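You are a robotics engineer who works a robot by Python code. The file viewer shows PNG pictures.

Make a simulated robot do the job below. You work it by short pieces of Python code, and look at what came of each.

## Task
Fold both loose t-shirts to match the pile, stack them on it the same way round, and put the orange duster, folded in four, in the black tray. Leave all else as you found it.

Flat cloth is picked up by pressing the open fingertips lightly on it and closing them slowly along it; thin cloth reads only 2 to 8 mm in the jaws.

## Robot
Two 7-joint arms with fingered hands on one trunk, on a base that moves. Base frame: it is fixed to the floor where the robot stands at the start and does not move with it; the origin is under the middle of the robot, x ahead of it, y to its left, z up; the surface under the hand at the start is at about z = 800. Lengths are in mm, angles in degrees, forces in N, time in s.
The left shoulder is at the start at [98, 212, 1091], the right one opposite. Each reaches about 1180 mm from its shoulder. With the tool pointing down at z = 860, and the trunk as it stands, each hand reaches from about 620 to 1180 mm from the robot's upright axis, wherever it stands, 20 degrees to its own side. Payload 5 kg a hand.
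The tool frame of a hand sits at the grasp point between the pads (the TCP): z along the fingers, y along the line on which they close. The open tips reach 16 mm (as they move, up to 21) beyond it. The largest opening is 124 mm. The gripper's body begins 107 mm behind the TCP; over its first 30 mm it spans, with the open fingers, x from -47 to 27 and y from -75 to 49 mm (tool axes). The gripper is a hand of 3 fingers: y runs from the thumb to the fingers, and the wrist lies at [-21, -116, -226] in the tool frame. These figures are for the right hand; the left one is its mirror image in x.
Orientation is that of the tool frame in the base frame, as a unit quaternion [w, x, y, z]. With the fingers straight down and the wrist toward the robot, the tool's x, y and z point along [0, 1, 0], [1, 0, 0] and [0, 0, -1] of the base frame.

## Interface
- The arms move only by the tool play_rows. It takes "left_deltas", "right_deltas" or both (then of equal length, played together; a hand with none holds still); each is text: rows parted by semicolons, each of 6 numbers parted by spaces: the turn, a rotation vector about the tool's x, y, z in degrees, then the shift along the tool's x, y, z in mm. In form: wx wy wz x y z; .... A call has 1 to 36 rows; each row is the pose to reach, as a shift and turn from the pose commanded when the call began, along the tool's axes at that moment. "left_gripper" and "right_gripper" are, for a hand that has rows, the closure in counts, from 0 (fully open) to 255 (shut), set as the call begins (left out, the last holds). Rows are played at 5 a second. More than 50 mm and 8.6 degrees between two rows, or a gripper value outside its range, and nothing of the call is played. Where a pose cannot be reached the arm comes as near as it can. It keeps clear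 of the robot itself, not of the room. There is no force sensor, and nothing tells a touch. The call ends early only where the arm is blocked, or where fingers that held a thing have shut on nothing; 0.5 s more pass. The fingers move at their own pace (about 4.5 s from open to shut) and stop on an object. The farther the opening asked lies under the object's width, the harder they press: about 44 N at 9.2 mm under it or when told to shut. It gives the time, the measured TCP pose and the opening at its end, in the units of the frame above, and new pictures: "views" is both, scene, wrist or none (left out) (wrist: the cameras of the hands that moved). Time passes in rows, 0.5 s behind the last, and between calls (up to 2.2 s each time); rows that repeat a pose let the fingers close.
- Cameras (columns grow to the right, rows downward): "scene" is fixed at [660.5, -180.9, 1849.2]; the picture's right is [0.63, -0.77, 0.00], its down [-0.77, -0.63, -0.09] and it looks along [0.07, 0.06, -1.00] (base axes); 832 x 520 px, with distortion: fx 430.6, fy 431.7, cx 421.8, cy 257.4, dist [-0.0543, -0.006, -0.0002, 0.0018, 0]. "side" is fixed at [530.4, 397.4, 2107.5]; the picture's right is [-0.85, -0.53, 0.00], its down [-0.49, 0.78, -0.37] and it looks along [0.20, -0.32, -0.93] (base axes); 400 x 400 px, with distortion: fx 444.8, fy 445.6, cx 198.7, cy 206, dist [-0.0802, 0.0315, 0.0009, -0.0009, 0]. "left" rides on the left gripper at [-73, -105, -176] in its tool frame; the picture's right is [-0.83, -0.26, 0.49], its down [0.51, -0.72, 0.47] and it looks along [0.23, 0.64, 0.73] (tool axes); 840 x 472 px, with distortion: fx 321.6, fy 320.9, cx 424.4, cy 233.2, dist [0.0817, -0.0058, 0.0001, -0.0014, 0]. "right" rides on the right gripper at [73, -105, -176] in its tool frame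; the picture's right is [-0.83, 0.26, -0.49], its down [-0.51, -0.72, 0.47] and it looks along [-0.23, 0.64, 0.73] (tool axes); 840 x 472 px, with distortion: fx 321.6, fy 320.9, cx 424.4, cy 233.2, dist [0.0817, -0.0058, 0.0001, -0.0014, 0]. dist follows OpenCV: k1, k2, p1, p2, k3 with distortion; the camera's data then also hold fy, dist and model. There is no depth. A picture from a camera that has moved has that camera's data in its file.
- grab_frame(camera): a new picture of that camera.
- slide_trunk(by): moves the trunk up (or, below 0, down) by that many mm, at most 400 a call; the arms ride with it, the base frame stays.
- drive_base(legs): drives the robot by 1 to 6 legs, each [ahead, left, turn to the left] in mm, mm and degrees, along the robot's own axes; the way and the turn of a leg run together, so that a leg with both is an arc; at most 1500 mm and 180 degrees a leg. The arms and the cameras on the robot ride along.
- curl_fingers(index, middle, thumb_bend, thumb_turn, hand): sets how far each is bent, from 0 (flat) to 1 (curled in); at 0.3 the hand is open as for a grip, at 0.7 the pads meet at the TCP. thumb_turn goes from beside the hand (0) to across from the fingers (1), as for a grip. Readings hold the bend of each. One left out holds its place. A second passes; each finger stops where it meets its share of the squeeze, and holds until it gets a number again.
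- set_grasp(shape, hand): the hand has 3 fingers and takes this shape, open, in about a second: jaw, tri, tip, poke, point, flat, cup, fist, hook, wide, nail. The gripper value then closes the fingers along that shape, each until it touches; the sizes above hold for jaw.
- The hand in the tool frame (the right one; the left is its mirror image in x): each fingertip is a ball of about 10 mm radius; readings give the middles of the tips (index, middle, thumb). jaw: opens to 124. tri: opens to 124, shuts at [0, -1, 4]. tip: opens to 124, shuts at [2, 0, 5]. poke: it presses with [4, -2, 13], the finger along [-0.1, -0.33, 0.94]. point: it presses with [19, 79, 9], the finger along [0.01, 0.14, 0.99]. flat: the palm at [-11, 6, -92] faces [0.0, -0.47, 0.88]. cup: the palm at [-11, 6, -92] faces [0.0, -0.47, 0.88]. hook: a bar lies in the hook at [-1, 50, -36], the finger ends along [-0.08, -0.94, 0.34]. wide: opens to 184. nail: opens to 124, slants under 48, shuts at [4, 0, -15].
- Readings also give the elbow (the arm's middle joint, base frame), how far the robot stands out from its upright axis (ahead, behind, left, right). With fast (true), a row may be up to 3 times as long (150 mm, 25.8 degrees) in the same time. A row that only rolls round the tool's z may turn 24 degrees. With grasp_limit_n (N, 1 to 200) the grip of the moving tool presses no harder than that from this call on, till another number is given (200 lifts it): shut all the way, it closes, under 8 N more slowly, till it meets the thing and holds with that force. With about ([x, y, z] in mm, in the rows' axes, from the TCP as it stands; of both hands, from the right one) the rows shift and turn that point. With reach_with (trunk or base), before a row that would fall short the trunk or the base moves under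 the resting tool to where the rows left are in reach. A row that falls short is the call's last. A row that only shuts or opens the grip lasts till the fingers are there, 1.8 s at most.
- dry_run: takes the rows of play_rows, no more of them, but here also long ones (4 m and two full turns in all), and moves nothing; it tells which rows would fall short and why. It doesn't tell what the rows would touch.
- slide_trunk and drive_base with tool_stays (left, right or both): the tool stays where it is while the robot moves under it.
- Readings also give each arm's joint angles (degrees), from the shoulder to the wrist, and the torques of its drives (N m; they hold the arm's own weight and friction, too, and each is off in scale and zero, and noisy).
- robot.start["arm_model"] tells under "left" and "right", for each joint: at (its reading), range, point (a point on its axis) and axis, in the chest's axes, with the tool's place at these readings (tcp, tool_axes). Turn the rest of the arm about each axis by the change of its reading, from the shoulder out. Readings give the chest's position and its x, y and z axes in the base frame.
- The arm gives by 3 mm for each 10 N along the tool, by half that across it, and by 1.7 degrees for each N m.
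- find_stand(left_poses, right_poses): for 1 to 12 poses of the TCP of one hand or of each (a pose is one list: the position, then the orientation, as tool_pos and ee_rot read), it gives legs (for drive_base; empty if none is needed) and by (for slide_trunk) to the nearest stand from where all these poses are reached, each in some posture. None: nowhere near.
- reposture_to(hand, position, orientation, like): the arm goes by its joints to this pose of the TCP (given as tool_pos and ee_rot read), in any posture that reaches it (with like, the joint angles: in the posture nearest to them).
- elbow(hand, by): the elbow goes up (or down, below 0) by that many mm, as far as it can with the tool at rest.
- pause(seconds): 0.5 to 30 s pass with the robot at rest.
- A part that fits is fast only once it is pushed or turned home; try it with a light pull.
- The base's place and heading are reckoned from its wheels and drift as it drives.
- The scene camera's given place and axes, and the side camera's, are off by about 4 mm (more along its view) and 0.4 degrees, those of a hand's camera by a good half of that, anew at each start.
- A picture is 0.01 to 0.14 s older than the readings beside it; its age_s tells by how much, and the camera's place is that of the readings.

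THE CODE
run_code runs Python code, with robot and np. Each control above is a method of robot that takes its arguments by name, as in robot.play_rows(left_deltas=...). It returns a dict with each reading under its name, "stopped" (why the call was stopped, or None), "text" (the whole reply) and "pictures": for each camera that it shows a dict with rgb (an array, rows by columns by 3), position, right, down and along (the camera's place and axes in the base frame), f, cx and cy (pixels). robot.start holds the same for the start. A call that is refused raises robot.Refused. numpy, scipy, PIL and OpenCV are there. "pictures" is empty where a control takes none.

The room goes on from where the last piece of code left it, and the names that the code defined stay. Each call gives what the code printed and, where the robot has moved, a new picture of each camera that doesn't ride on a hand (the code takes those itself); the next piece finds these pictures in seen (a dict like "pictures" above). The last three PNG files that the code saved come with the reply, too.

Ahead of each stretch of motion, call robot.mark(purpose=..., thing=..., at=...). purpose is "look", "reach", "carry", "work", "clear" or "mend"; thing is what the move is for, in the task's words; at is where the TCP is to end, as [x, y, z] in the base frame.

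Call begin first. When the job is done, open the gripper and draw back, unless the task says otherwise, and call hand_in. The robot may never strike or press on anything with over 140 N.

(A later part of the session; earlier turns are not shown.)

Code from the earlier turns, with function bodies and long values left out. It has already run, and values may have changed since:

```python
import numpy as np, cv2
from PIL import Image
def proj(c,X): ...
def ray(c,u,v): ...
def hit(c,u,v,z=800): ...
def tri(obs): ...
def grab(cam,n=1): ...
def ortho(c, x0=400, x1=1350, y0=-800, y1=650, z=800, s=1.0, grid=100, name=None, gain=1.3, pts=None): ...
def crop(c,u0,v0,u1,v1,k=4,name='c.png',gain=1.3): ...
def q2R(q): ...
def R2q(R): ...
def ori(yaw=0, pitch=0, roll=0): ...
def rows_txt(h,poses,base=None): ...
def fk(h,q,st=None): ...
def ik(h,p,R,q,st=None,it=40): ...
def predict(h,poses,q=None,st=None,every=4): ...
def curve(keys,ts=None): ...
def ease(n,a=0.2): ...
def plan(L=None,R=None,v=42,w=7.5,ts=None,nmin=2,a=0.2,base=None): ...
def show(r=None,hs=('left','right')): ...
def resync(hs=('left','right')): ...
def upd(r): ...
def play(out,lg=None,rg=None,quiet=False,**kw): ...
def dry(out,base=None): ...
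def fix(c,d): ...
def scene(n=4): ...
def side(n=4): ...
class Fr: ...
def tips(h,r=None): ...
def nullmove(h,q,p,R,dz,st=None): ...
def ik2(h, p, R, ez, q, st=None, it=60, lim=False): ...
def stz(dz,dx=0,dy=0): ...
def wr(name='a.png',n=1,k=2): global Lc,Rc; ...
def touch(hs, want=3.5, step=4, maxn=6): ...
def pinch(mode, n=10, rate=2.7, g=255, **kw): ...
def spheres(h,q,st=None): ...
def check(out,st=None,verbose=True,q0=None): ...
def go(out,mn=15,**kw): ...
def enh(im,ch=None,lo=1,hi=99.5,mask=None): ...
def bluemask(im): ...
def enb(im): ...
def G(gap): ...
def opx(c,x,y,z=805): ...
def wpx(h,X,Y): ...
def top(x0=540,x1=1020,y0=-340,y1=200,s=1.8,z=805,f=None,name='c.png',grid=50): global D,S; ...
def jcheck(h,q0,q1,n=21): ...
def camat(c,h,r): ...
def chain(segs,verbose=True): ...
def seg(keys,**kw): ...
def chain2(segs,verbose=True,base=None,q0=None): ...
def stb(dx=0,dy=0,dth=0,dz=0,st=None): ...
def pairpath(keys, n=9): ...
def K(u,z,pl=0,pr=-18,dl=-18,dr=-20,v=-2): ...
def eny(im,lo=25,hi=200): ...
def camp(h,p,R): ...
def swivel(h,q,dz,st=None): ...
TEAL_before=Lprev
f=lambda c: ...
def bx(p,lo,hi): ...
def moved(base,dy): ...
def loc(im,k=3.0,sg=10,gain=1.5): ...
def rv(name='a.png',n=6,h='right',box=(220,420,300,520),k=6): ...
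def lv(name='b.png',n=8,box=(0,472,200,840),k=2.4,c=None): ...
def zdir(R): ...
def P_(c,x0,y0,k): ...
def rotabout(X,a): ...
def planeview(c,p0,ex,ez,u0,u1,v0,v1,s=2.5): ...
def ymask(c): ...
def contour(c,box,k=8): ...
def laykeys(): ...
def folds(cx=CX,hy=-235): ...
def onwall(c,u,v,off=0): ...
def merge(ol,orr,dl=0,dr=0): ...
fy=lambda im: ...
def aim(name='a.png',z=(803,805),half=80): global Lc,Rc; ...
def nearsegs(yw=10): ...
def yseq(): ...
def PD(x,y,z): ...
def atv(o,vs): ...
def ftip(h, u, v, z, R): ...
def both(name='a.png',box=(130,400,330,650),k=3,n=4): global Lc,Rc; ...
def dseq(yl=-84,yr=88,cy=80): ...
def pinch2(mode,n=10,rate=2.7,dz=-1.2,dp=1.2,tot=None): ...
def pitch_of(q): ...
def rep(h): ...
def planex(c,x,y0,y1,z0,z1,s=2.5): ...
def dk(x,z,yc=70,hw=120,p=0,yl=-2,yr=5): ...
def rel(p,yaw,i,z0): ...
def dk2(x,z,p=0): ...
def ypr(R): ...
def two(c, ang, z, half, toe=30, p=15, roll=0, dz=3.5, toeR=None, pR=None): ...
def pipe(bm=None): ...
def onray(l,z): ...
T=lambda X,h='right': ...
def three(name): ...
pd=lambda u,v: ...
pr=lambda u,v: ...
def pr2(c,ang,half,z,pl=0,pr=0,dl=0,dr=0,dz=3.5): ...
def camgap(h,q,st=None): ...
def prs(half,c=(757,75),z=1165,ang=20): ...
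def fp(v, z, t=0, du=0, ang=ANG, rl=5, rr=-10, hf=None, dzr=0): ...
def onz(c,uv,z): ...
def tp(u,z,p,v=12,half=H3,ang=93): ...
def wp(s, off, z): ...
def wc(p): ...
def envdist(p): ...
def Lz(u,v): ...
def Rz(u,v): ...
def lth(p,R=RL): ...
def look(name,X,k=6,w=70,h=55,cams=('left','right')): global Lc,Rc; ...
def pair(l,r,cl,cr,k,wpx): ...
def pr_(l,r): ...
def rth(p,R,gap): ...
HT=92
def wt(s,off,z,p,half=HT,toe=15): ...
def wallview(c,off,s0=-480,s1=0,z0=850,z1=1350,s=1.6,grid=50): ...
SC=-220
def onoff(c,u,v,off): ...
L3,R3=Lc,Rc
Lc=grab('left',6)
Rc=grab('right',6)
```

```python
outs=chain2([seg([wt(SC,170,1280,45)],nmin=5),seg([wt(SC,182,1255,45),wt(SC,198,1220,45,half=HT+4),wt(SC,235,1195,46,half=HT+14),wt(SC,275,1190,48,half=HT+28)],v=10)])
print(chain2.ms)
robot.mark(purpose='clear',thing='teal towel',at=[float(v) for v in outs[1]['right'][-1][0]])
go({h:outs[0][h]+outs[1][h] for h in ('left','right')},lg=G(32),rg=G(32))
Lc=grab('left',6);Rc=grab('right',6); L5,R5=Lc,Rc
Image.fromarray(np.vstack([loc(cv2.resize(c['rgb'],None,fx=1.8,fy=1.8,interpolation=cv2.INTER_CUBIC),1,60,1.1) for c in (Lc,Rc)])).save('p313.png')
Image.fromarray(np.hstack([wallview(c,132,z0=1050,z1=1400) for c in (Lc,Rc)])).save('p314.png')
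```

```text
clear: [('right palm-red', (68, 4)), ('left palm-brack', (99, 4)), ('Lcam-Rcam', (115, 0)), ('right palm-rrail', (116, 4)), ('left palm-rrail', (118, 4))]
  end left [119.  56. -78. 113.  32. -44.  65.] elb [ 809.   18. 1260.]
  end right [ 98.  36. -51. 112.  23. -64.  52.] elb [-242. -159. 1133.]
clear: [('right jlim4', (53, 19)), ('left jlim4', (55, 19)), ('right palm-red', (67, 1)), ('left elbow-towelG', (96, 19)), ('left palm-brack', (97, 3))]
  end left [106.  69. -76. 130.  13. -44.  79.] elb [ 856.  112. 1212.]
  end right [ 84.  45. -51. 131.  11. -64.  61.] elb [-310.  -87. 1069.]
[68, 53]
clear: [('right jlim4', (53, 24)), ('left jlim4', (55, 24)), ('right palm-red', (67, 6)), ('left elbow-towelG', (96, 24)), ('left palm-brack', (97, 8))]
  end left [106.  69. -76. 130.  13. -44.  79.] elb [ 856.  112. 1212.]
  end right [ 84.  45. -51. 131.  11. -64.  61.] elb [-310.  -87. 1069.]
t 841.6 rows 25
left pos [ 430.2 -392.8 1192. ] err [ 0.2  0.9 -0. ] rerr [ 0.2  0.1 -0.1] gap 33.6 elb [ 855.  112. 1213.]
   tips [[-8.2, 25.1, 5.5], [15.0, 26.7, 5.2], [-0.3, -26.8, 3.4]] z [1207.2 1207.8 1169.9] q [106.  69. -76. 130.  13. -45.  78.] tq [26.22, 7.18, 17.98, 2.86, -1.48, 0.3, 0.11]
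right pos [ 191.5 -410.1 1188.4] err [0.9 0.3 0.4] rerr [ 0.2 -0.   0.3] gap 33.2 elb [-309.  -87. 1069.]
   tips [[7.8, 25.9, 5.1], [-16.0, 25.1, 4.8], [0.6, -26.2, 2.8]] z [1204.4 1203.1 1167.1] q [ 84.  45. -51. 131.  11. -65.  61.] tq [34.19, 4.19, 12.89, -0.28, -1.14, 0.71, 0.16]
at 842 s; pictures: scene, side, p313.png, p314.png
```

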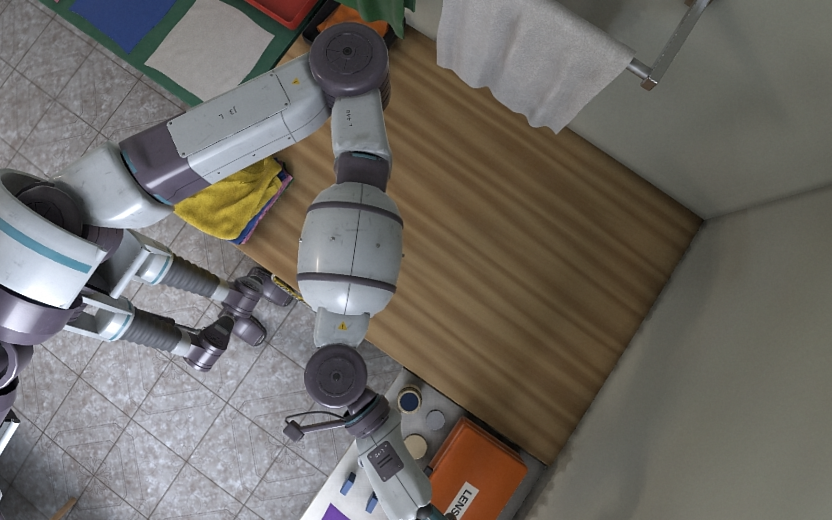

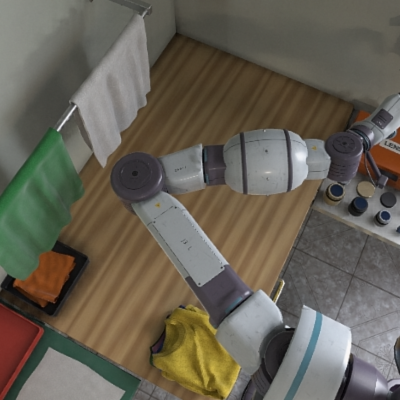

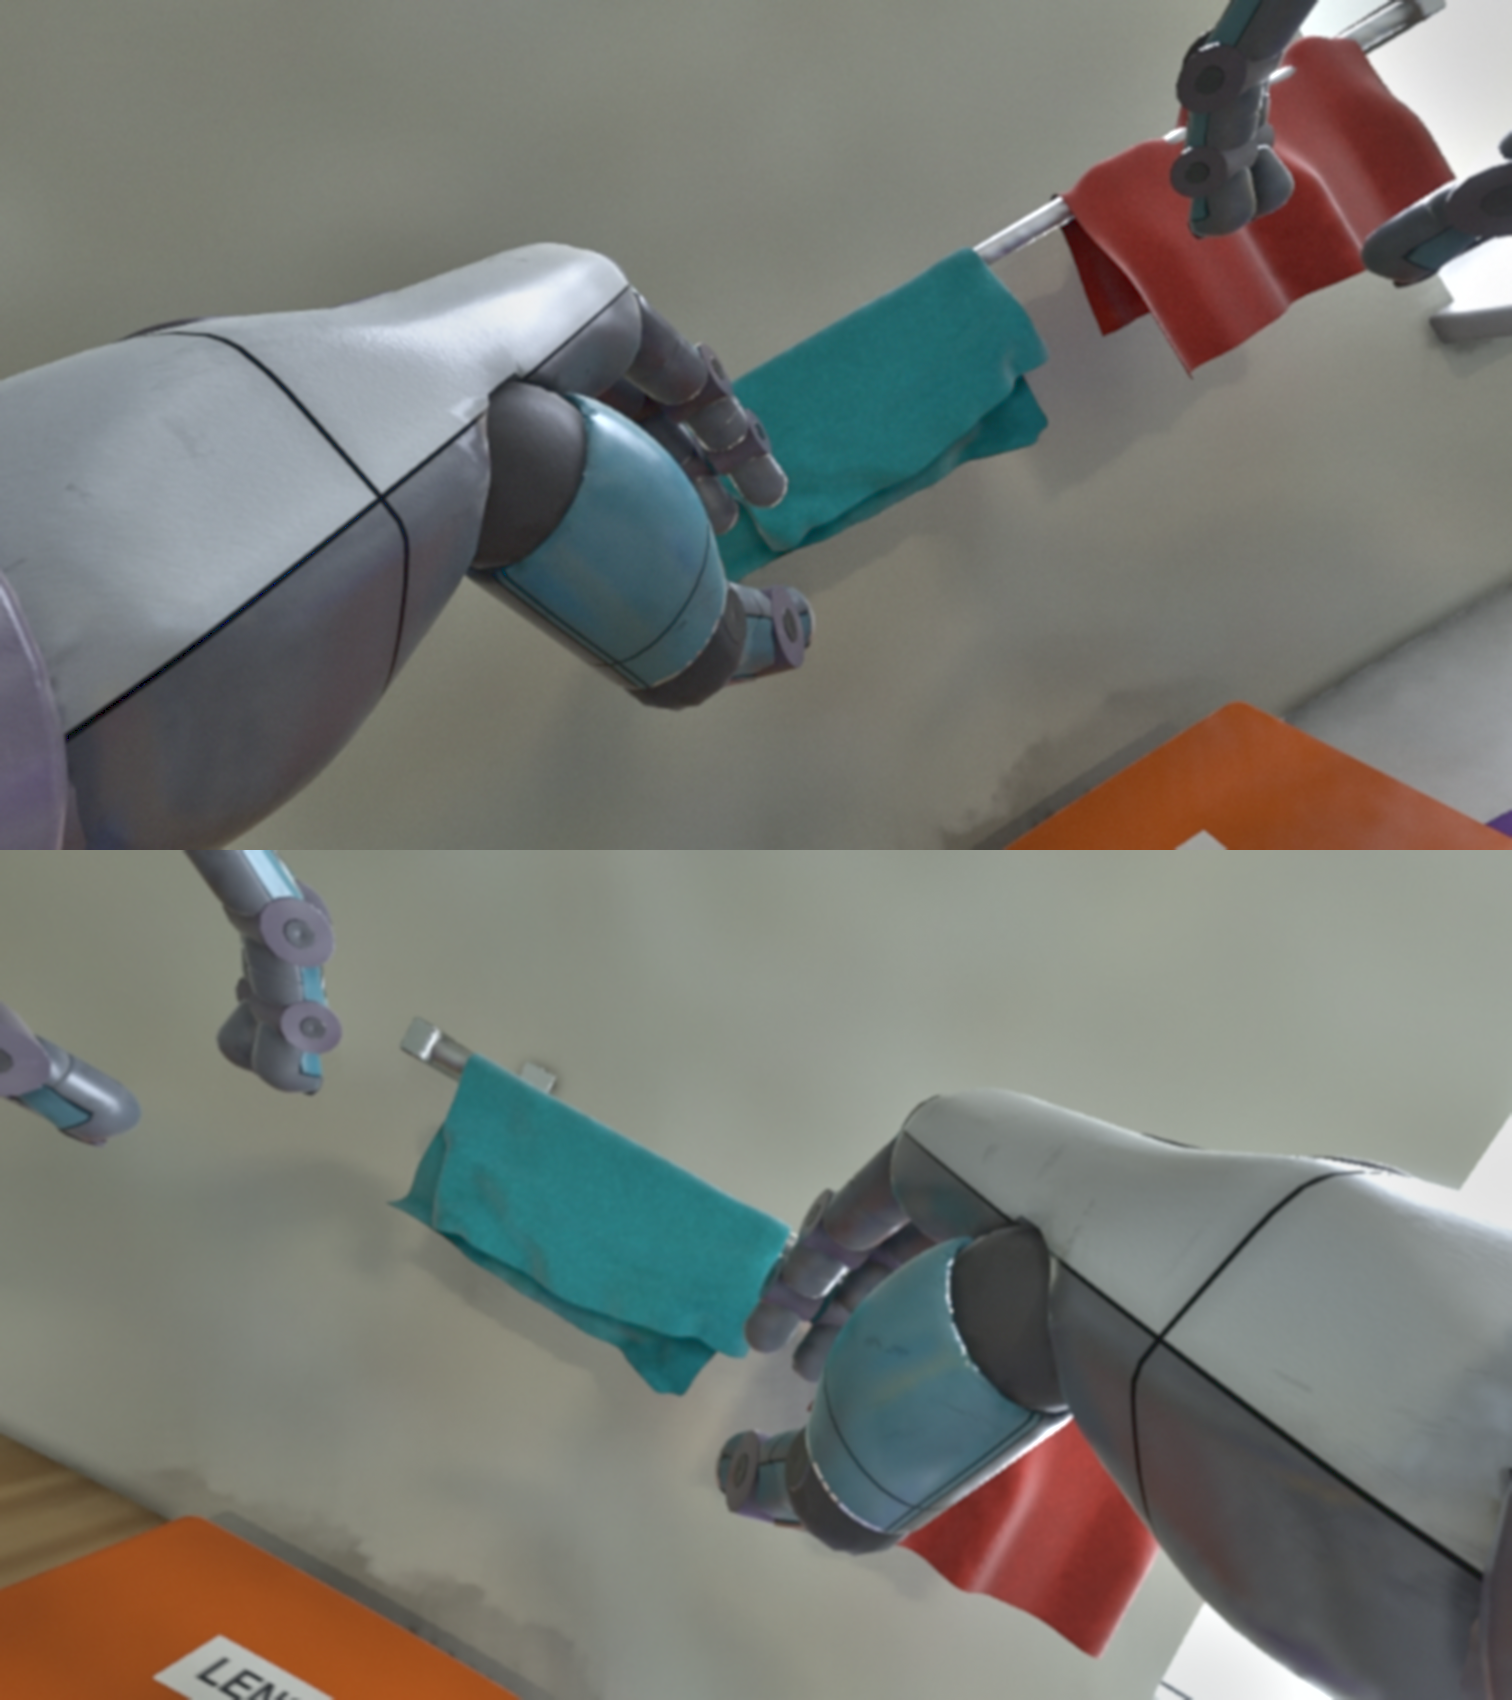

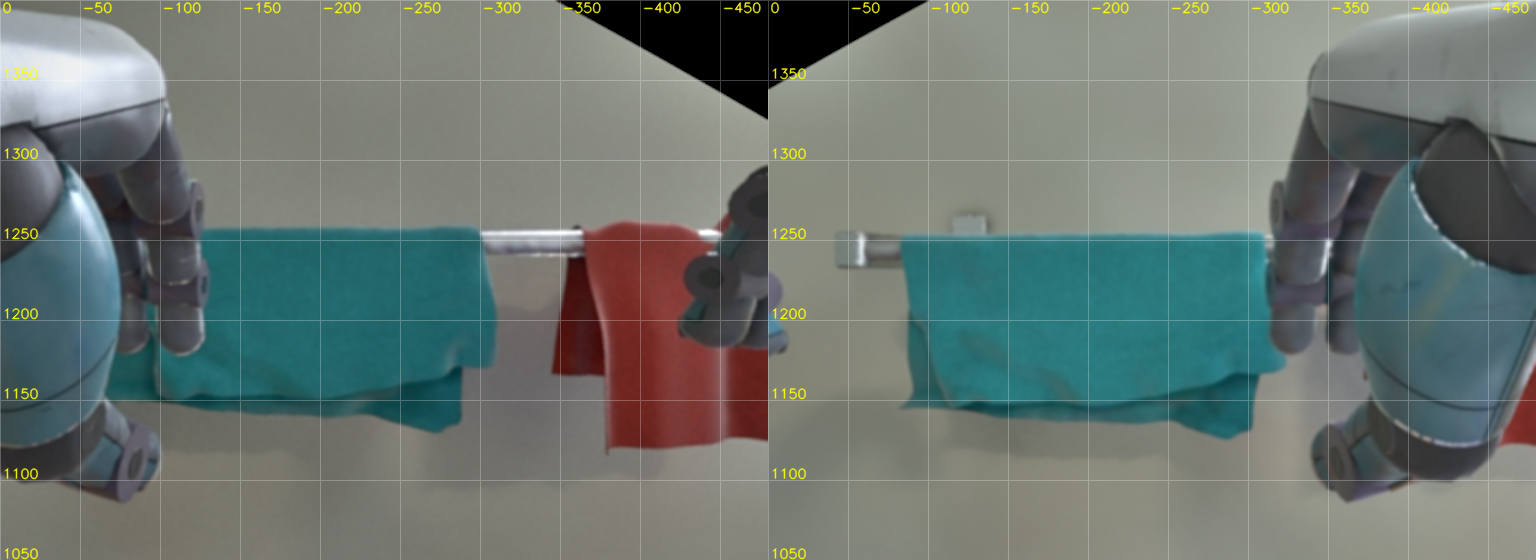

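```python
r=robot.pause(seconds=4); upd(r)
Lc=grab('left',6);Rc=grab('right',6)
Image.fromarray(np.vstack([np.hstack([wallview(c,132,z0=1080,z1=1300) for c in (L5,R5)]),np.hstack([wallview(c,132,z0=1080,z1=1300) for c in (Lc,Rc)])])).save('p315.png')
top(400,760,160,500,2.0,900,name='p316.png')
print([k for k in robot.start['pictures']])
S0=robot.start['pictures']['scene']['rgb']; S=scene()
Image.fromarray(np.vstack([cv2.resize(S0,None,fx=1.6,fy=1.6),cv2.resize(S['rgb'],None,fx=1.6,fy=1.6)])).save('p317.png')
```

```text
['scene', 'right', 'left', 'side']
at 846 s; pictures: scene, side, p315.png, p316.png, p317.png
```

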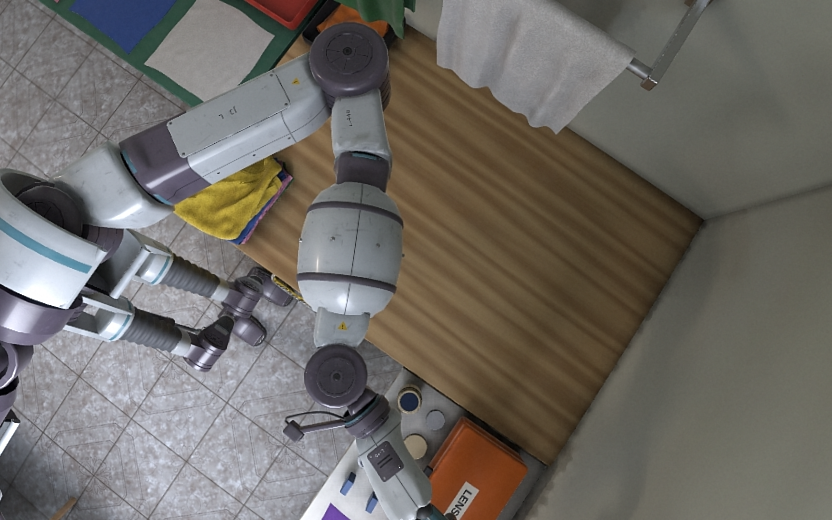

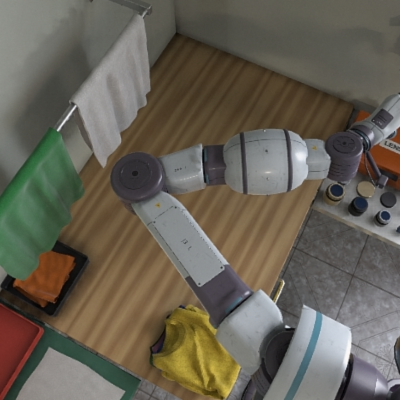

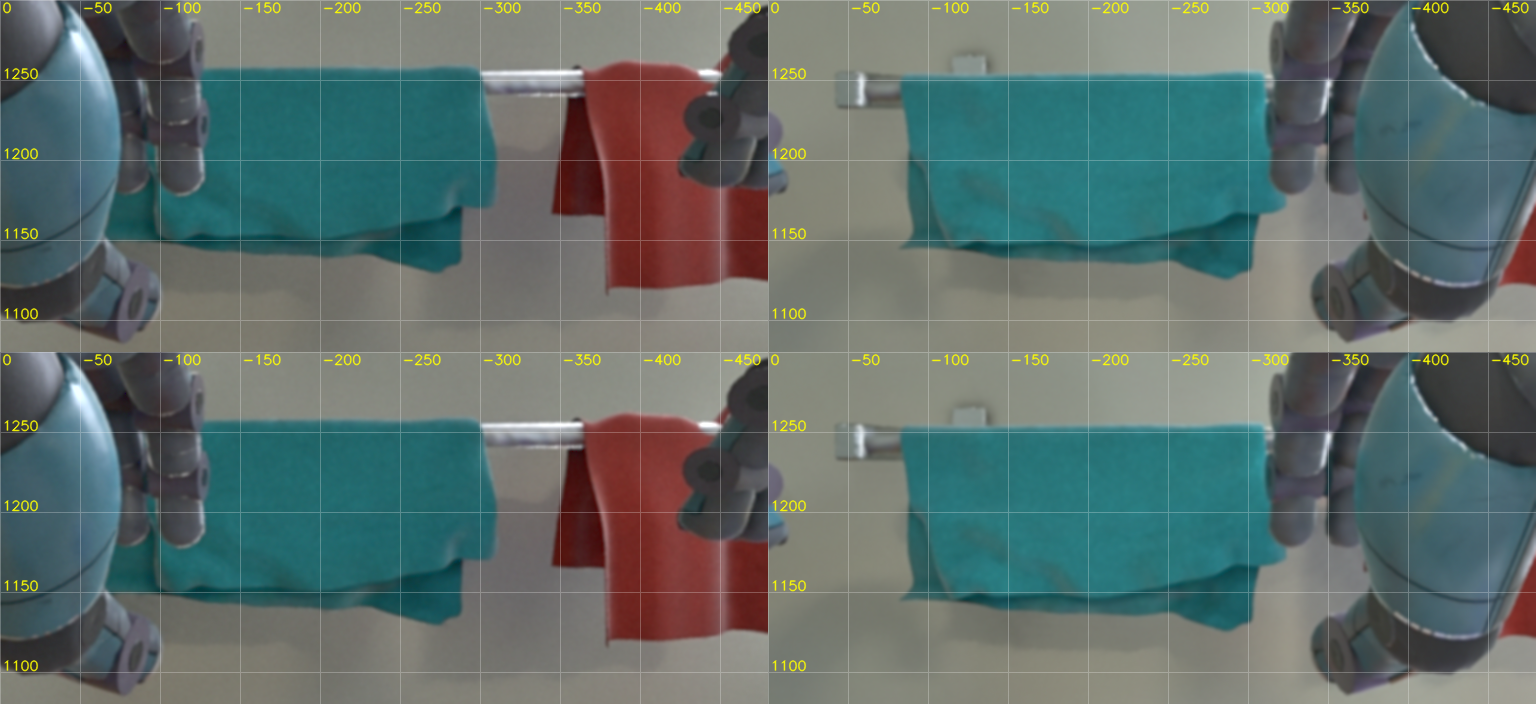

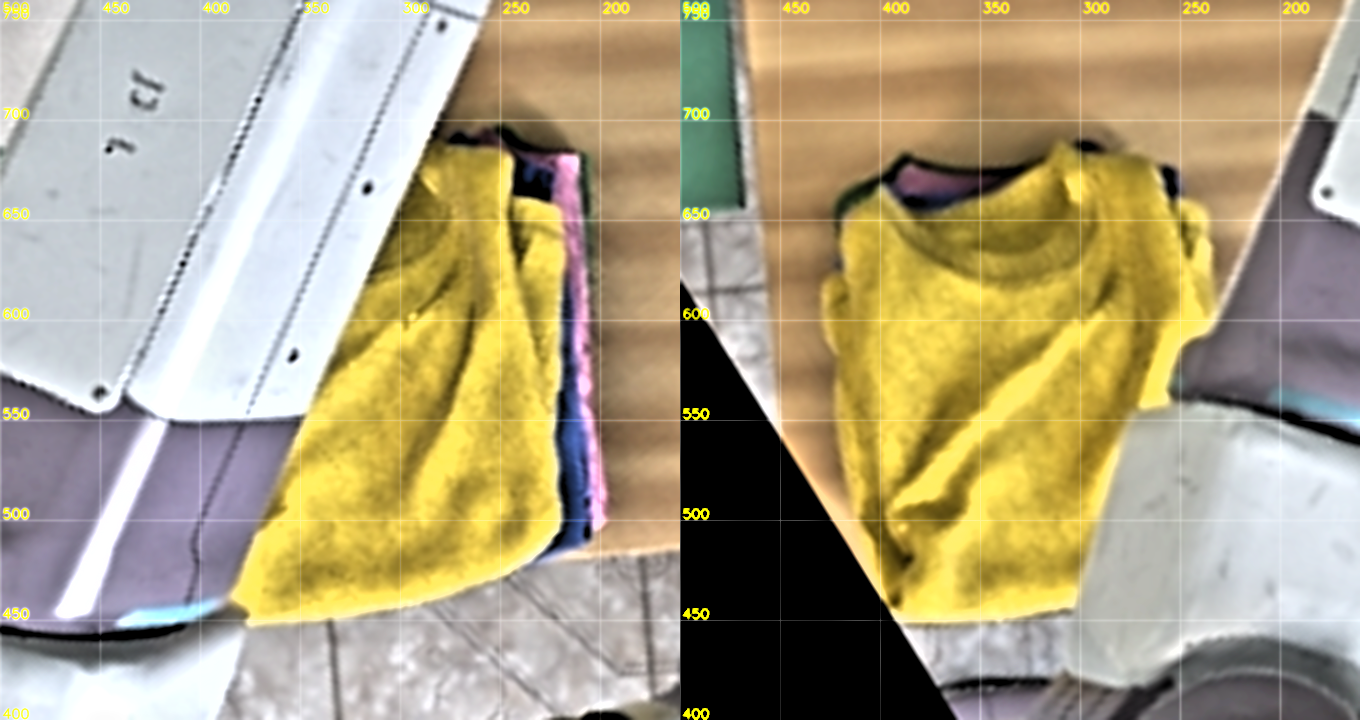

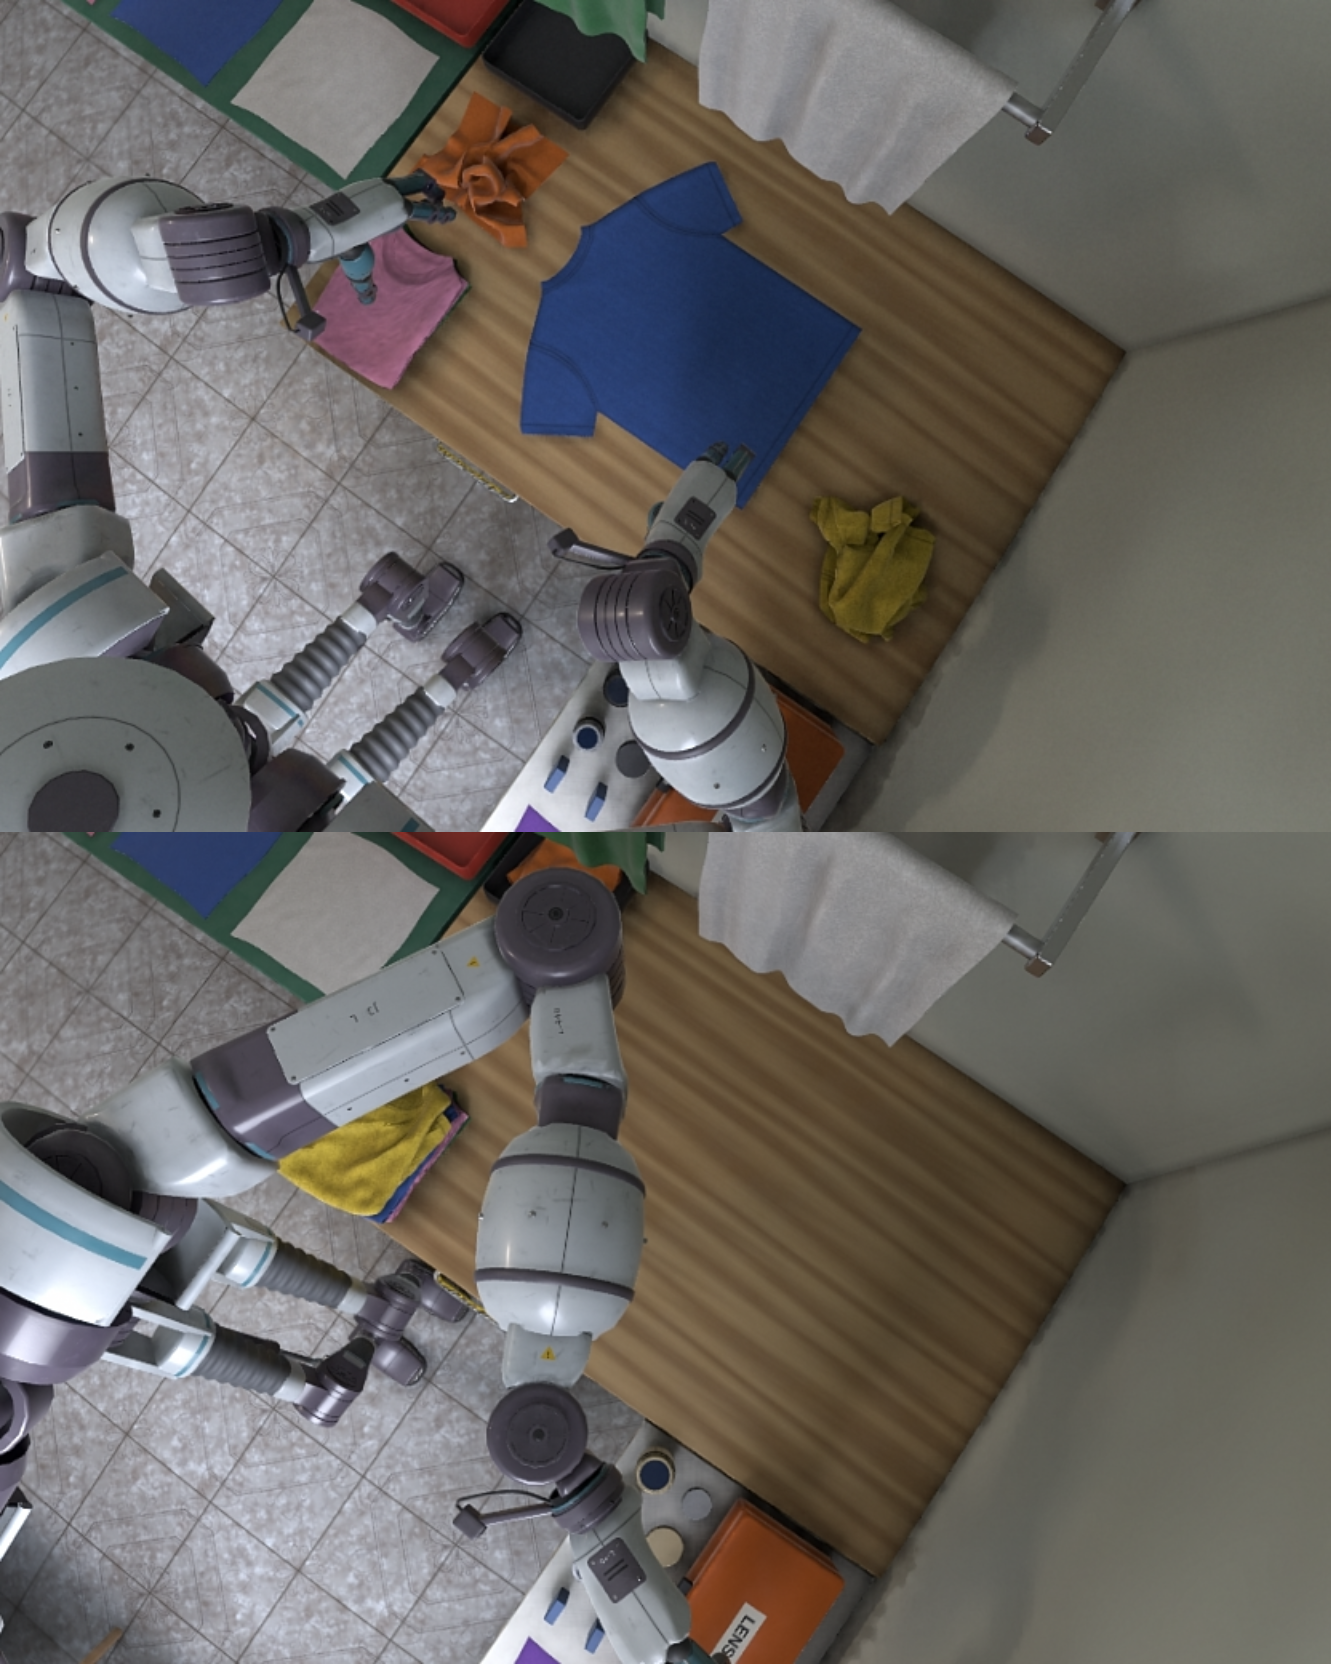

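```python
k=wt(SC,305,1185,44,half=HT+45)
robot.mark(purpose='clear',thing='teal towel',at=[float(v) for v in k[1][0]])
go(plan(**seg([k],v=4,nmin=15)),lg=0,rg=0)
Lc=grab('left',4);Rc=grab('right',4)
Image.fromarray(np.vstack([loc(c['rgb'],1,60,1.1) for c in (Lc,Rc)])).save('p318.png')
D=side(); D0=robot.start['pictures']['side']['rgb']
Image.fromarray(np.hstack([cv2.resize(im,None,fx=2.2,fy=2.2,interpolation=cv2.INTER_CUBIC) for im in (D0,D['rgb'])])).save('p319.png')
```

```text
clear: [('right jlim4', (38, 13)), ('left jlim4', (43, 14)), ('left elbow-towelG', (79, 14)), ('left elbow-rail', (98, 14)), ('left elbow-towelW', (105, 14))]
  end left [108.  73. -77. 133.  20. -45.  75.] elb [ 867.  142. 1225.]
  end right [ 85.  49. -50. 134.  17. -68.  61.] elb [-331.  -73. 1083.]
t 848.9 rows 15
left pos [ 444.5 -362.3 1186.5] err [-0.4  0.3 -0.5] rerr [-0.   0.2 -0.1] gap 117.2 elb [ 866.  141. 1223.]
   tips [[-9.2, 72.1, 4.3], [15.7, 70.7, 4.7], [-0.3, -71.8, 1.8]] z [1233.9 1231.7 1135.3] q [108.  72. -76. 133.  20. -45.  75.] tq [24.41, 7.9, 16.42, 3.23, -1.42, 0.47, 0.2]
right pos [ 172.6 -381.8 1183.5] err [ 1.  -0.1  0.5] rerr [-0.  -0.3 -0. ] gap 118.6 elb [-328.  -74. 1080.]
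   tips [[9.2, 71.2, 4.4], [-15.9, 72.1, 4.7], [0.3, -72.2, 1.6]] z [1230.1 1229.7 1132.2] q [ 84.  48. -50. 134.  16. -68.  60.] tq [32.01, 5.12, 12.43, 0.21, -1.14, 0.78, 0.21]
at 856 s; pictures: scene, side, p318.png, p319.png
```

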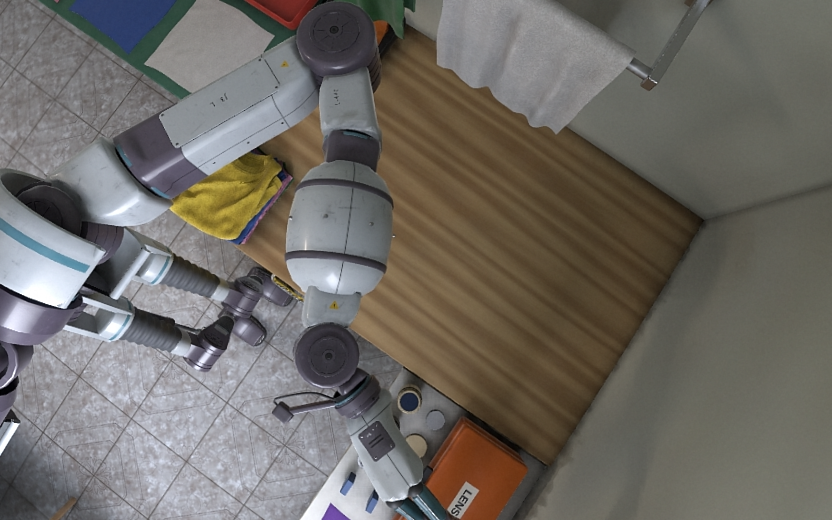

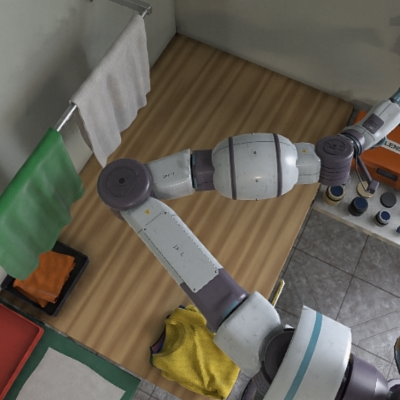

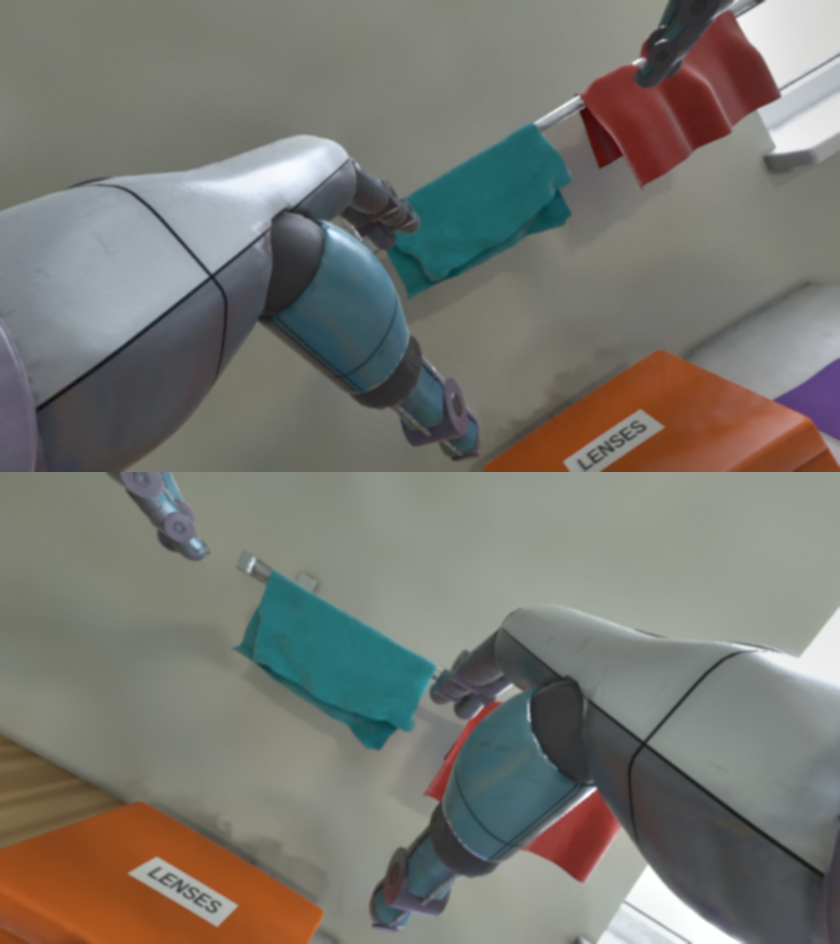

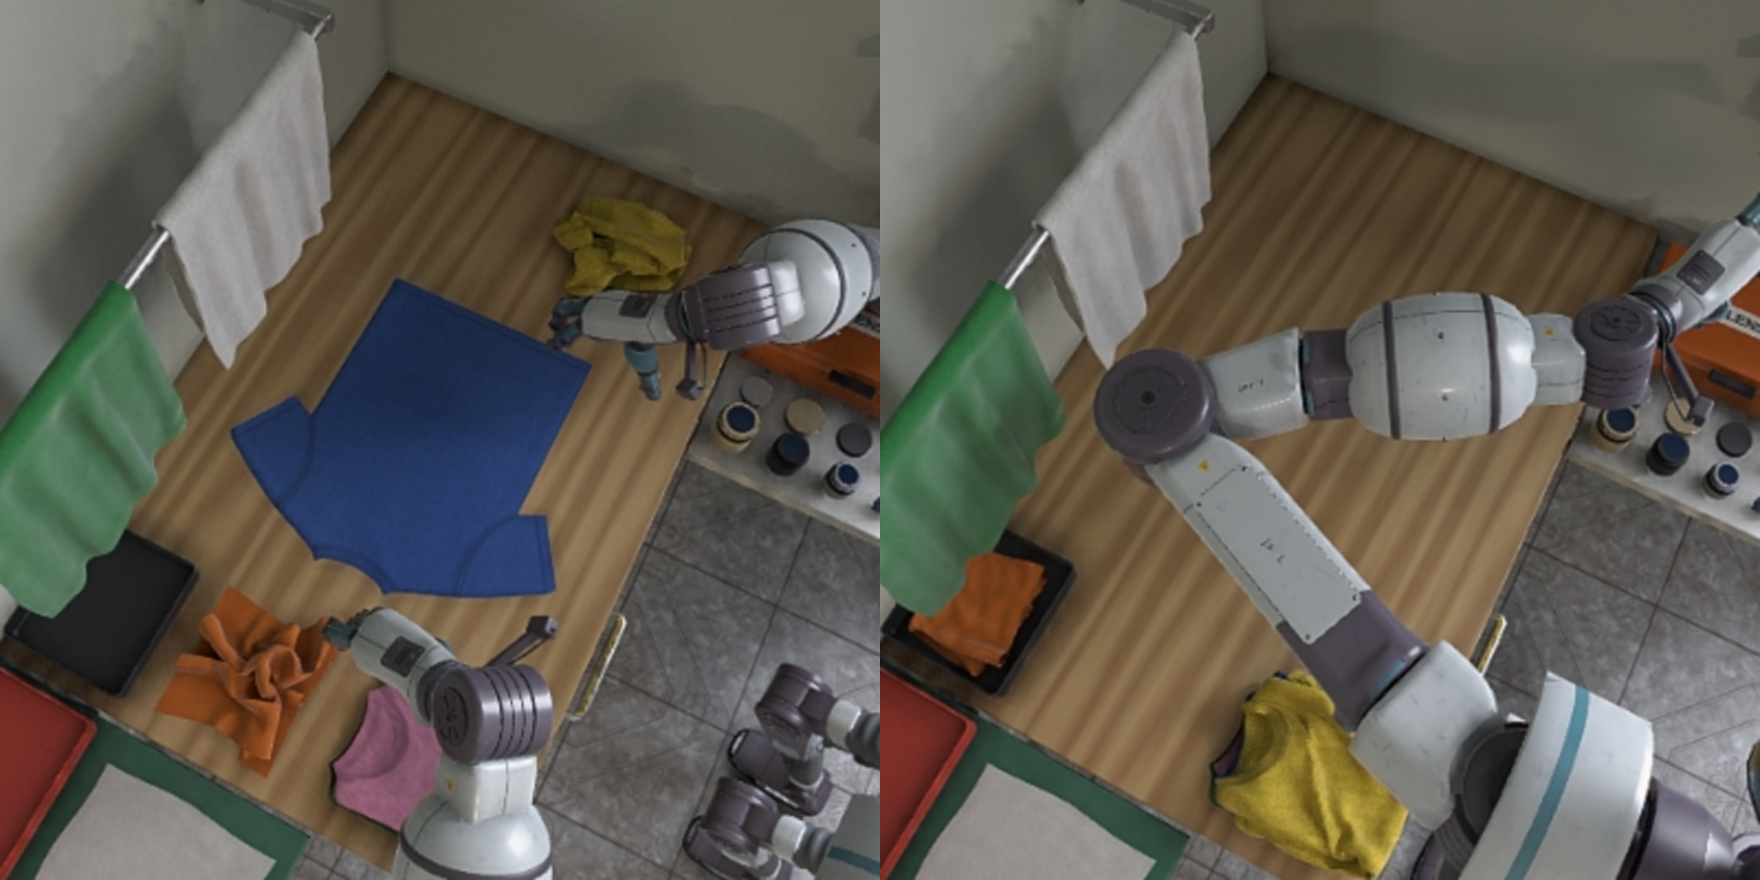

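Request:
hand_in()

```text
Handed in.
```

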